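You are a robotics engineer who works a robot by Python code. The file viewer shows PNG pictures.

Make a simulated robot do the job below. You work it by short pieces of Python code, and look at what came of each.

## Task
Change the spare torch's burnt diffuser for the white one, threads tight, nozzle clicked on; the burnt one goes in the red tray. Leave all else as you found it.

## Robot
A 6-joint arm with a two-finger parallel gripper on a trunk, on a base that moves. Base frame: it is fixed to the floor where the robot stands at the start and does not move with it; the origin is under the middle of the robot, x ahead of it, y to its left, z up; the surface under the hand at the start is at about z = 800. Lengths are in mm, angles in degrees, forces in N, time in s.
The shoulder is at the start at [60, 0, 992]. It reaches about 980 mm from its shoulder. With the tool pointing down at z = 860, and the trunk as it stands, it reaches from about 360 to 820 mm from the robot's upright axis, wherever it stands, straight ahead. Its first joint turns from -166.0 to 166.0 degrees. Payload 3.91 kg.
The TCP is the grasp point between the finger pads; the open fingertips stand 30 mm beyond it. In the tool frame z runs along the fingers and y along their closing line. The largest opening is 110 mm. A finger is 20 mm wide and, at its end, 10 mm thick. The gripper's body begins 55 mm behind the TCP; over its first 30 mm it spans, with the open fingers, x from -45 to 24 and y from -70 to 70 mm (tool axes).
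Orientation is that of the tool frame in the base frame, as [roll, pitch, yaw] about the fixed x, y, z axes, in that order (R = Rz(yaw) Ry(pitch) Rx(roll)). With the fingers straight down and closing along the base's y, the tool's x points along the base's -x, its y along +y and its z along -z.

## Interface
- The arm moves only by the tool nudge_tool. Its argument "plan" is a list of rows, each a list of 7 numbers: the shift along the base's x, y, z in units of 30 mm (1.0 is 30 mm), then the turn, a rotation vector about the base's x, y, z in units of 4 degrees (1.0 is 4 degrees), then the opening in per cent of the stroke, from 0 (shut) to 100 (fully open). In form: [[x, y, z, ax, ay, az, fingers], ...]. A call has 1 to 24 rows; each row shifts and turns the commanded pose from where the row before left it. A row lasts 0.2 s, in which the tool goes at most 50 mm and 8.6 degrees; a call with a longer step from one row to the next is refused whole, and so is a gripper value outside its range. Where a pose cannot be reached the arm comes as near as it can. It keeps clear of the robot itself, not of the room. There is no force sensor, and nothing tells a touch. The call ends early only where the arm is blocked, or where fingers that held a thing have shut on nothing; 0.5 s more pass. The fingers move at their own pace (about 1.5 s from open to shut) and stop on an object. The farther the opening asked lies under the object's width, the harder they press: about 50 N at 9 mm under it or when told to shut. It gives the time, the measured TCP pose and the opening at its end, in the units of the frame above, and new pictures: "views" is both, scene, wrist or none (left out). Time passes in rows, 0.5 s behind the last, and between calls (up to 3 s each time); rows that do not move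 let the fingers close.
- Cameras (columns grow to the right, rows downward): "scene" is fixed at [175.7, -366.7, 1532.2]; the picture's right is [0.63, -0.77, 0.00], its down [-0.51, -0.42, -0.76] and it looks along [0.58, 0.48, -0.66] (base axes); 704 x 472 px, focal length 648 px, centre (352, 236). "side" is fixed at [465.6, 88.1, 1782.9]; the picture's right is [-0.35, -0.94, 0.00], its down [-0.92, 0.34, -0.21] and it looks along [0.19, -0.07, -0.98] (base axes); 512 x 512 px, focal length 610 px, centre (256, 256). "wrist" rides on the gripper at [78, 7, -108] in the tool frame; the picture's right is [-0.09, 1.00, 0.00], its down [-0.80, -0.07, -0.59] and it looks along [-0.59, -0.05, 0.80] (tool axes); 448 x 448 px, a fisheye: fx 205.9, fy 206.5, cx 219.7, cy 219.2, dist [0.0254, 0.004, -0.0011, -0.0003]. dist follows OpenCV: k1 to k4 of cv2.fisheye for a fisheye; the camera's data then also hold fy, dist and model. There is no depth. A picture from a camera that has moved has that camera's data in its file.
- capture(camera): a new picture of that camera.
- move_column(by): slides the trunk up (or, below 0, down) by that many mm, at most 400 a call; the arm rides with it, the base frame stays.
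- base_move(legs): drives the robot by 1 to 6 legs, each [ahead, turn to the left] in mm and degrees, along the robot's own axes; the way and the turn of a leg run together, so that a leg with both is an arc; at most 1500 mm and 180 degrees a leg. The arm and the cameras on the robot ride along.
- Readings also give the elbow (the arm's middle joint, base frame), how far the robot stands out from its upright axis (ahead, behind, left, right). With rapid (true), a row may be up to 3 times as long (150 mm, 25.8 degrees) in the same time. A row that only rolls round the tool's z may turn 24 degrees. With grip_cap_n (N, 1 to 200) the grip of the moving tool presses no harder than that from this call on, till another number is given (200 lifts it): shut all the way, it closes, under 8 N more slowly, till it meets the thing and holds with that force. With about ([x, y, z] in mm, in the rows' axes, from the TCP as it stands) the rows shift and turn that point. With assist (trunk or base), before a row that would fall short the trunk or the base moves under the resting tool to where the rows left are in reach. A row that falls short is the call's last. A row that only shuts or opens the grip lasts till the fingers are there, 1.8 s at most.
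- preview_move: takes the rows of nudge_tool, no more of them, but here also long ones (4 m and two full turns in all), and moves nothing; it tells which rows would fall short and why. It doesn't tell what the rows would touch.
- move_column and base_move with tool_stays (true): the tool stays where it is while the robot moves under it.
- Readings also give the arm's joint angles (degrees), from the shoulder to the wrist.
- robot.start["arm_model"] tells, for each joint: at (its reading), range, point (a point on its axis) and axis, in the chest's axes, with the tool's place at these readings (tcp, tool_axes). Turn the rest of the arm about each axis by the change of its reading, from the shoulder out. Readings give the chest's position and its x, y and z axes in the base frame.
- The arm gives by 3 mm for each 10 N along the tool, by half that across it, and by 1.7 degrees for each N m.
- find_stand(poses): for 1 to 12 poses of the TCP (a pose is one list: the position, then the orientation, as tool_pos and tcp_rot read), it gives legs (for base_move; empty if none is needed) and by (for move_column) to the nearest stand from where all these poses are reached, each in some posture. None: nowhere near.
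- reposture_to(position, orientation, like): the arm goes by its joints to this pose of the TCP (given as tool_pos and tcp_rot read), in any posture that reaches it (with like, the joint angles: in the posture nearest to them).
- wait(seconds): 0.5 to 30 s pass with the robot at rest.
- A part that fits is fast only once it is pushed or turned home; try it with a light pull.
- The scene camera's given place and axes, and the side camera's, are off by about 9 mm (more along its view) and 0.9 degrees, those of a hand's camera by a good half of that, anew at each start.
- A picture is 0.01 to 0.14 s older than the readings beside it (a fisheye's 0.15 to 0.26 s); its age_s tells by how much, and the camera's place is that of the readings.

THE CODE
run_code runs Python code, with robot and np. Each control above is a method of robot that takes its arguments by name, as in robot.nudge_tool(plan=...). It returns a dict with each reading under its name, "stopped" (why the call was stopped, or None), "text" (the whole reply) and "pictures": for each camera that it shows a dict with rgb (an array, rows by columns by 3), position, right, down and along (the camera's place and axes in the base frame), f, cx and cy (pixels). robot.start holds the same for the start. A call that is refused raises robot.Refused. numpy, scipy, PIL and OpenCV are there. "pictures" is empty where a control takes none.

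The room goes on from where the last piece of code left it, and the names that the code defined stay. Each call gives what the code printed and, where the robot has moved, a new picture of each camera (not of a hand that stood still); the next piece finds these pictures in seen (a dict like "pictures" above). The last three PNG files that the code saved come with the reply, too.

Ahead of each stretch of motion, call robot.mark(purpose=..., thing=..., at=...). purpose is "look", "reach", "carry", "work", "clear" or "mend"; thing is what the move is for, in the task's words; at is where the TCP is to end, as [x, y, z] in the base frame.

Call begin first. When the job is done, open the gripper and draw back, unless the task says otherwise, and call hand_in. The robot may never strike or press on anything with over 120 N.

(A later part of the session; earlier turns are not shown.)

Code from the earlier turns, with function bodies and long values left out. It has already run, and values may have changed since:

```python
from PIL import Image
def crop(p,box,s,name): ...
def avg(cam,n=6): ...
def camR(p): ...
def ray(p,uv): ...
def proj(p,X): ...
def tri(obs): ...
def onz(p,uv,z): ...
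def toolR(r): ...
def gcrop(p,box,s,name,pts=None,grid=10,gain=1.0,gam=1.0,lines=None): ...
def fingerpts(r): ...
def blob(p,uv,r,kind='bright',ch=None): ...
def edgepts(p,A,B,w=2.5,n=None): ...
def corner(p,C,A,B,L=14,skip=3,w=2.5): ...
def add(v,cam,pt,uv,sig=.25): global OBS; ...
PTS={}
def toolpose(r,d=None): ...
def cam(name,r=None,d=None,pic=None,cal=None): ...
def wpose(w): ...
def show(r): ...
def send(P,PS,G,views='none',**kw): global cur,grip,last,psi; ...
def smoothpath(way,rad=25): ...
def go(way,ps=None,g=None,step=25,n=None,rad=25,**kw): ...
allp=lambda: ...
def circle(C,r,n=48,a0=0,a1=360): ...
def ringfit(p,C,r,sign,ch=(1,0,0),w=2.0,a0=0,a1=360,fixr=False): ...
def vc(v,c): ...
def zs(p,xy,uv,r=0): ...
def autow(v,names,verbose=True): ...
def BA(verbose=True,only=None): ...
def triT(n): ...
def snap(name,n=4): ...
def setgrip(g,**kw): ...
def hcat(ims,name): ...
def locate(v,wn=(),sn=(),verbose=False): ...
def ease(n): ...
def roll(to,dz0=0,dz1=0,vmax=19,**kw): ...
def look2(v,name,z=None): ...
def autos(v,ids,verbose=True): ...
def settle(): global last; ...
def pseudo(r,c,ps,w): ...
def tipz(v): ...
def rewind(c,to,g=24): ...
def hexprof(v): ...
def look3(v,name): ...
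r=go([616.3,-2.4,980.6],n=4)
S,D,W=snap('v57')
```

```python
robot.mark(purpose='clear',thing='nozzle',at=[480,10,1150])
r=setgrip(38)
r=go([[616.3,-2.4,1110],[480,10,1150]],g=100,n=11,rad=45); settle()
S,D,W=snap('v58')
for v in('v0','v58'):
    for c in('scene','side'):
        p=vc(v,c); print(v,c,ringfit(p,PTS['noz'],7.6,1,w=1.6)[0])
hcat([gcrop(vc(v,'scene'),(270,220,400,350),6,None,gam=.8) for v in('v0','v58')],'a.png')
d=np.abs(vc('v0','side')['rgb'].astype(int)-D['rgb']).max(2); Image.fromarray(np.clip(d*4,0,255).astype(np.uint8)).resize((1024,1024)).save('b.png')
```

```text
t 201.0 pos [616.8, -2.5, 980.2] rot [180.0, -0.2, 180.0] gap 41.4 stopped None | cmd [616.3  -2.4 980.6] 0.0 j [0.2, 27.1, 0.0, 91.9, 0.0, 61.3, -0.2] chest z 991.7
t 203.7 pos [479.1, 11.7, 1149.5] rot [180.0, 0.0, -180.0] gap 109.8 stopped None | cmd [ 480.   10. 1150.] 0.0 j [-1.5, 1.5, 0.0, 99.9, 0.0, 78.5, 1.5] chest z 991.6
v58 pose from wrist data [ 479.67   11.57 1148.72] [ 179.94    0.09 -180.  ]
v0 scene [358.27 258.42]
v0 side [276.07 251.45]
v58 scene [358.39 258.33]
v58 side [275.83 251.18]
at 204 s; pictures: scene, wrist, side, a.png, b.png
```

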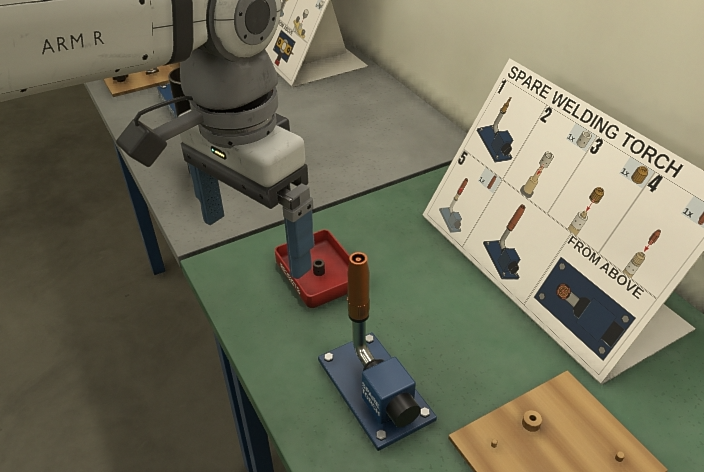

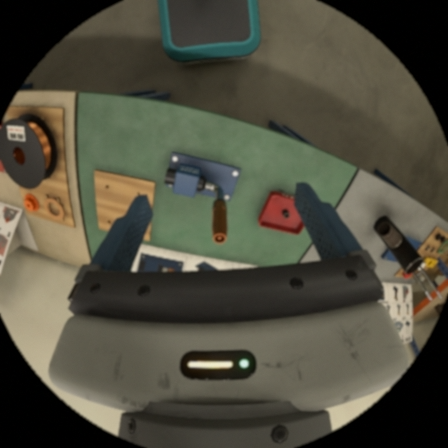

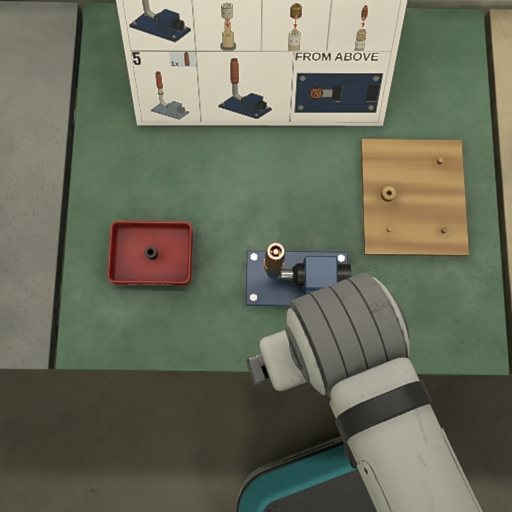

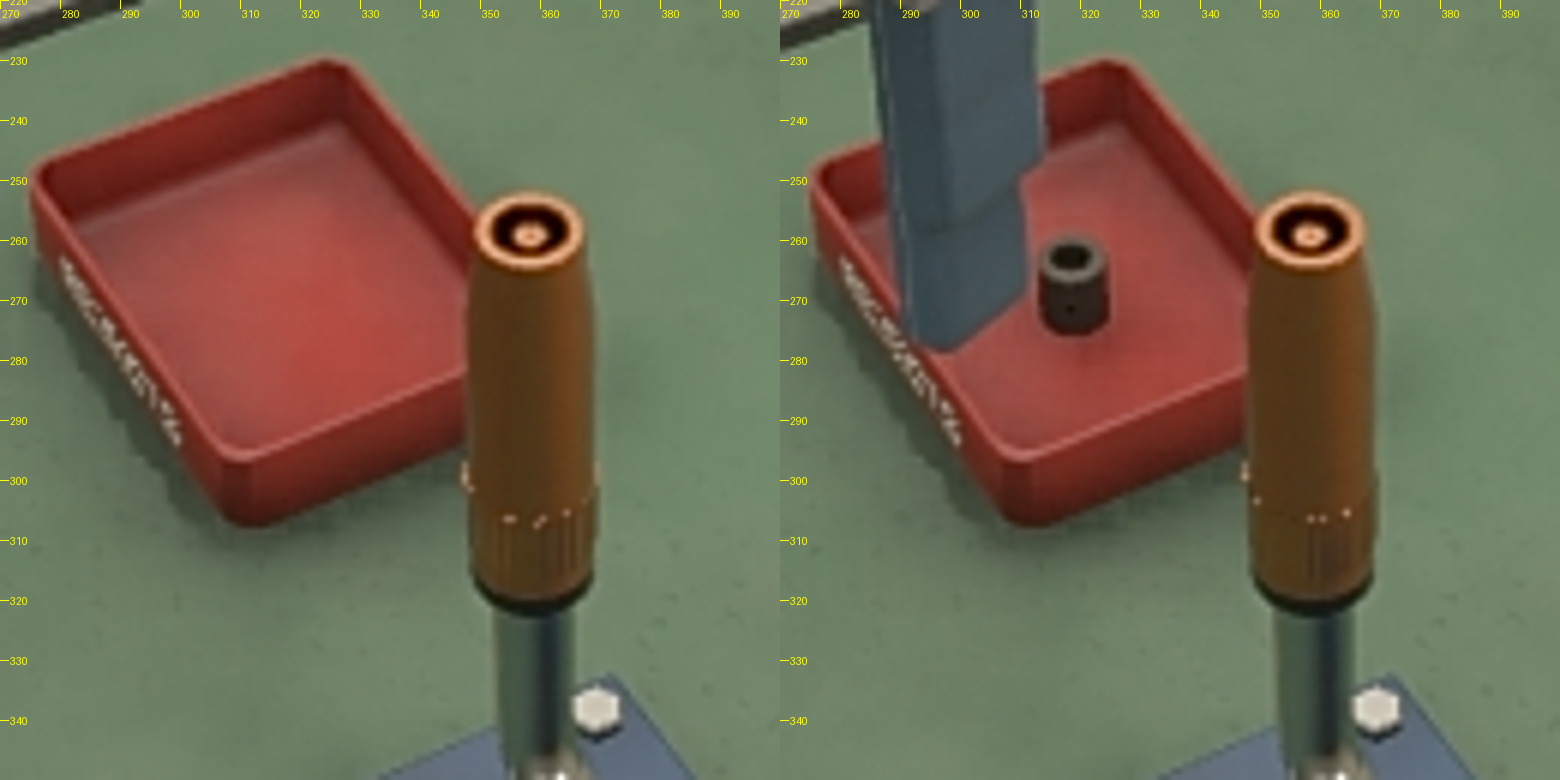

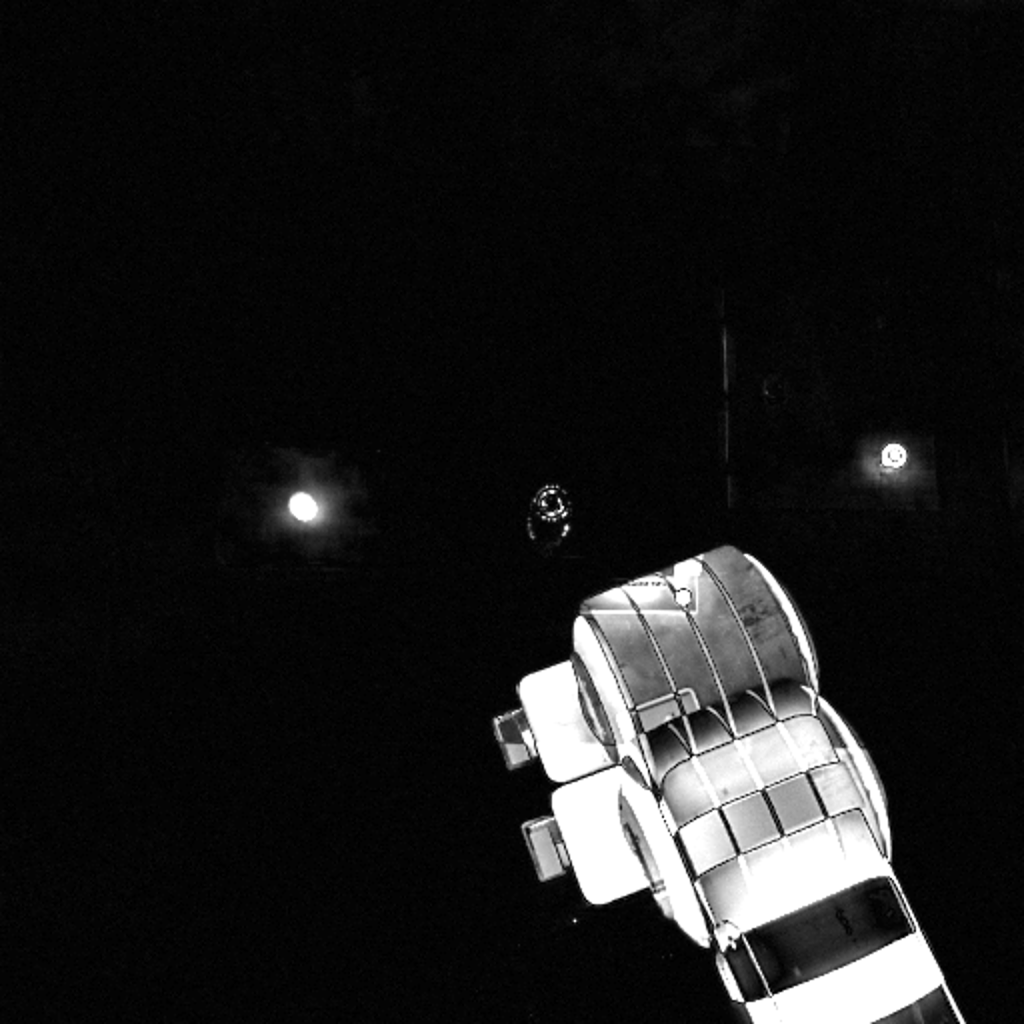

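Request:
hand_in()

```text
Handed in.
```

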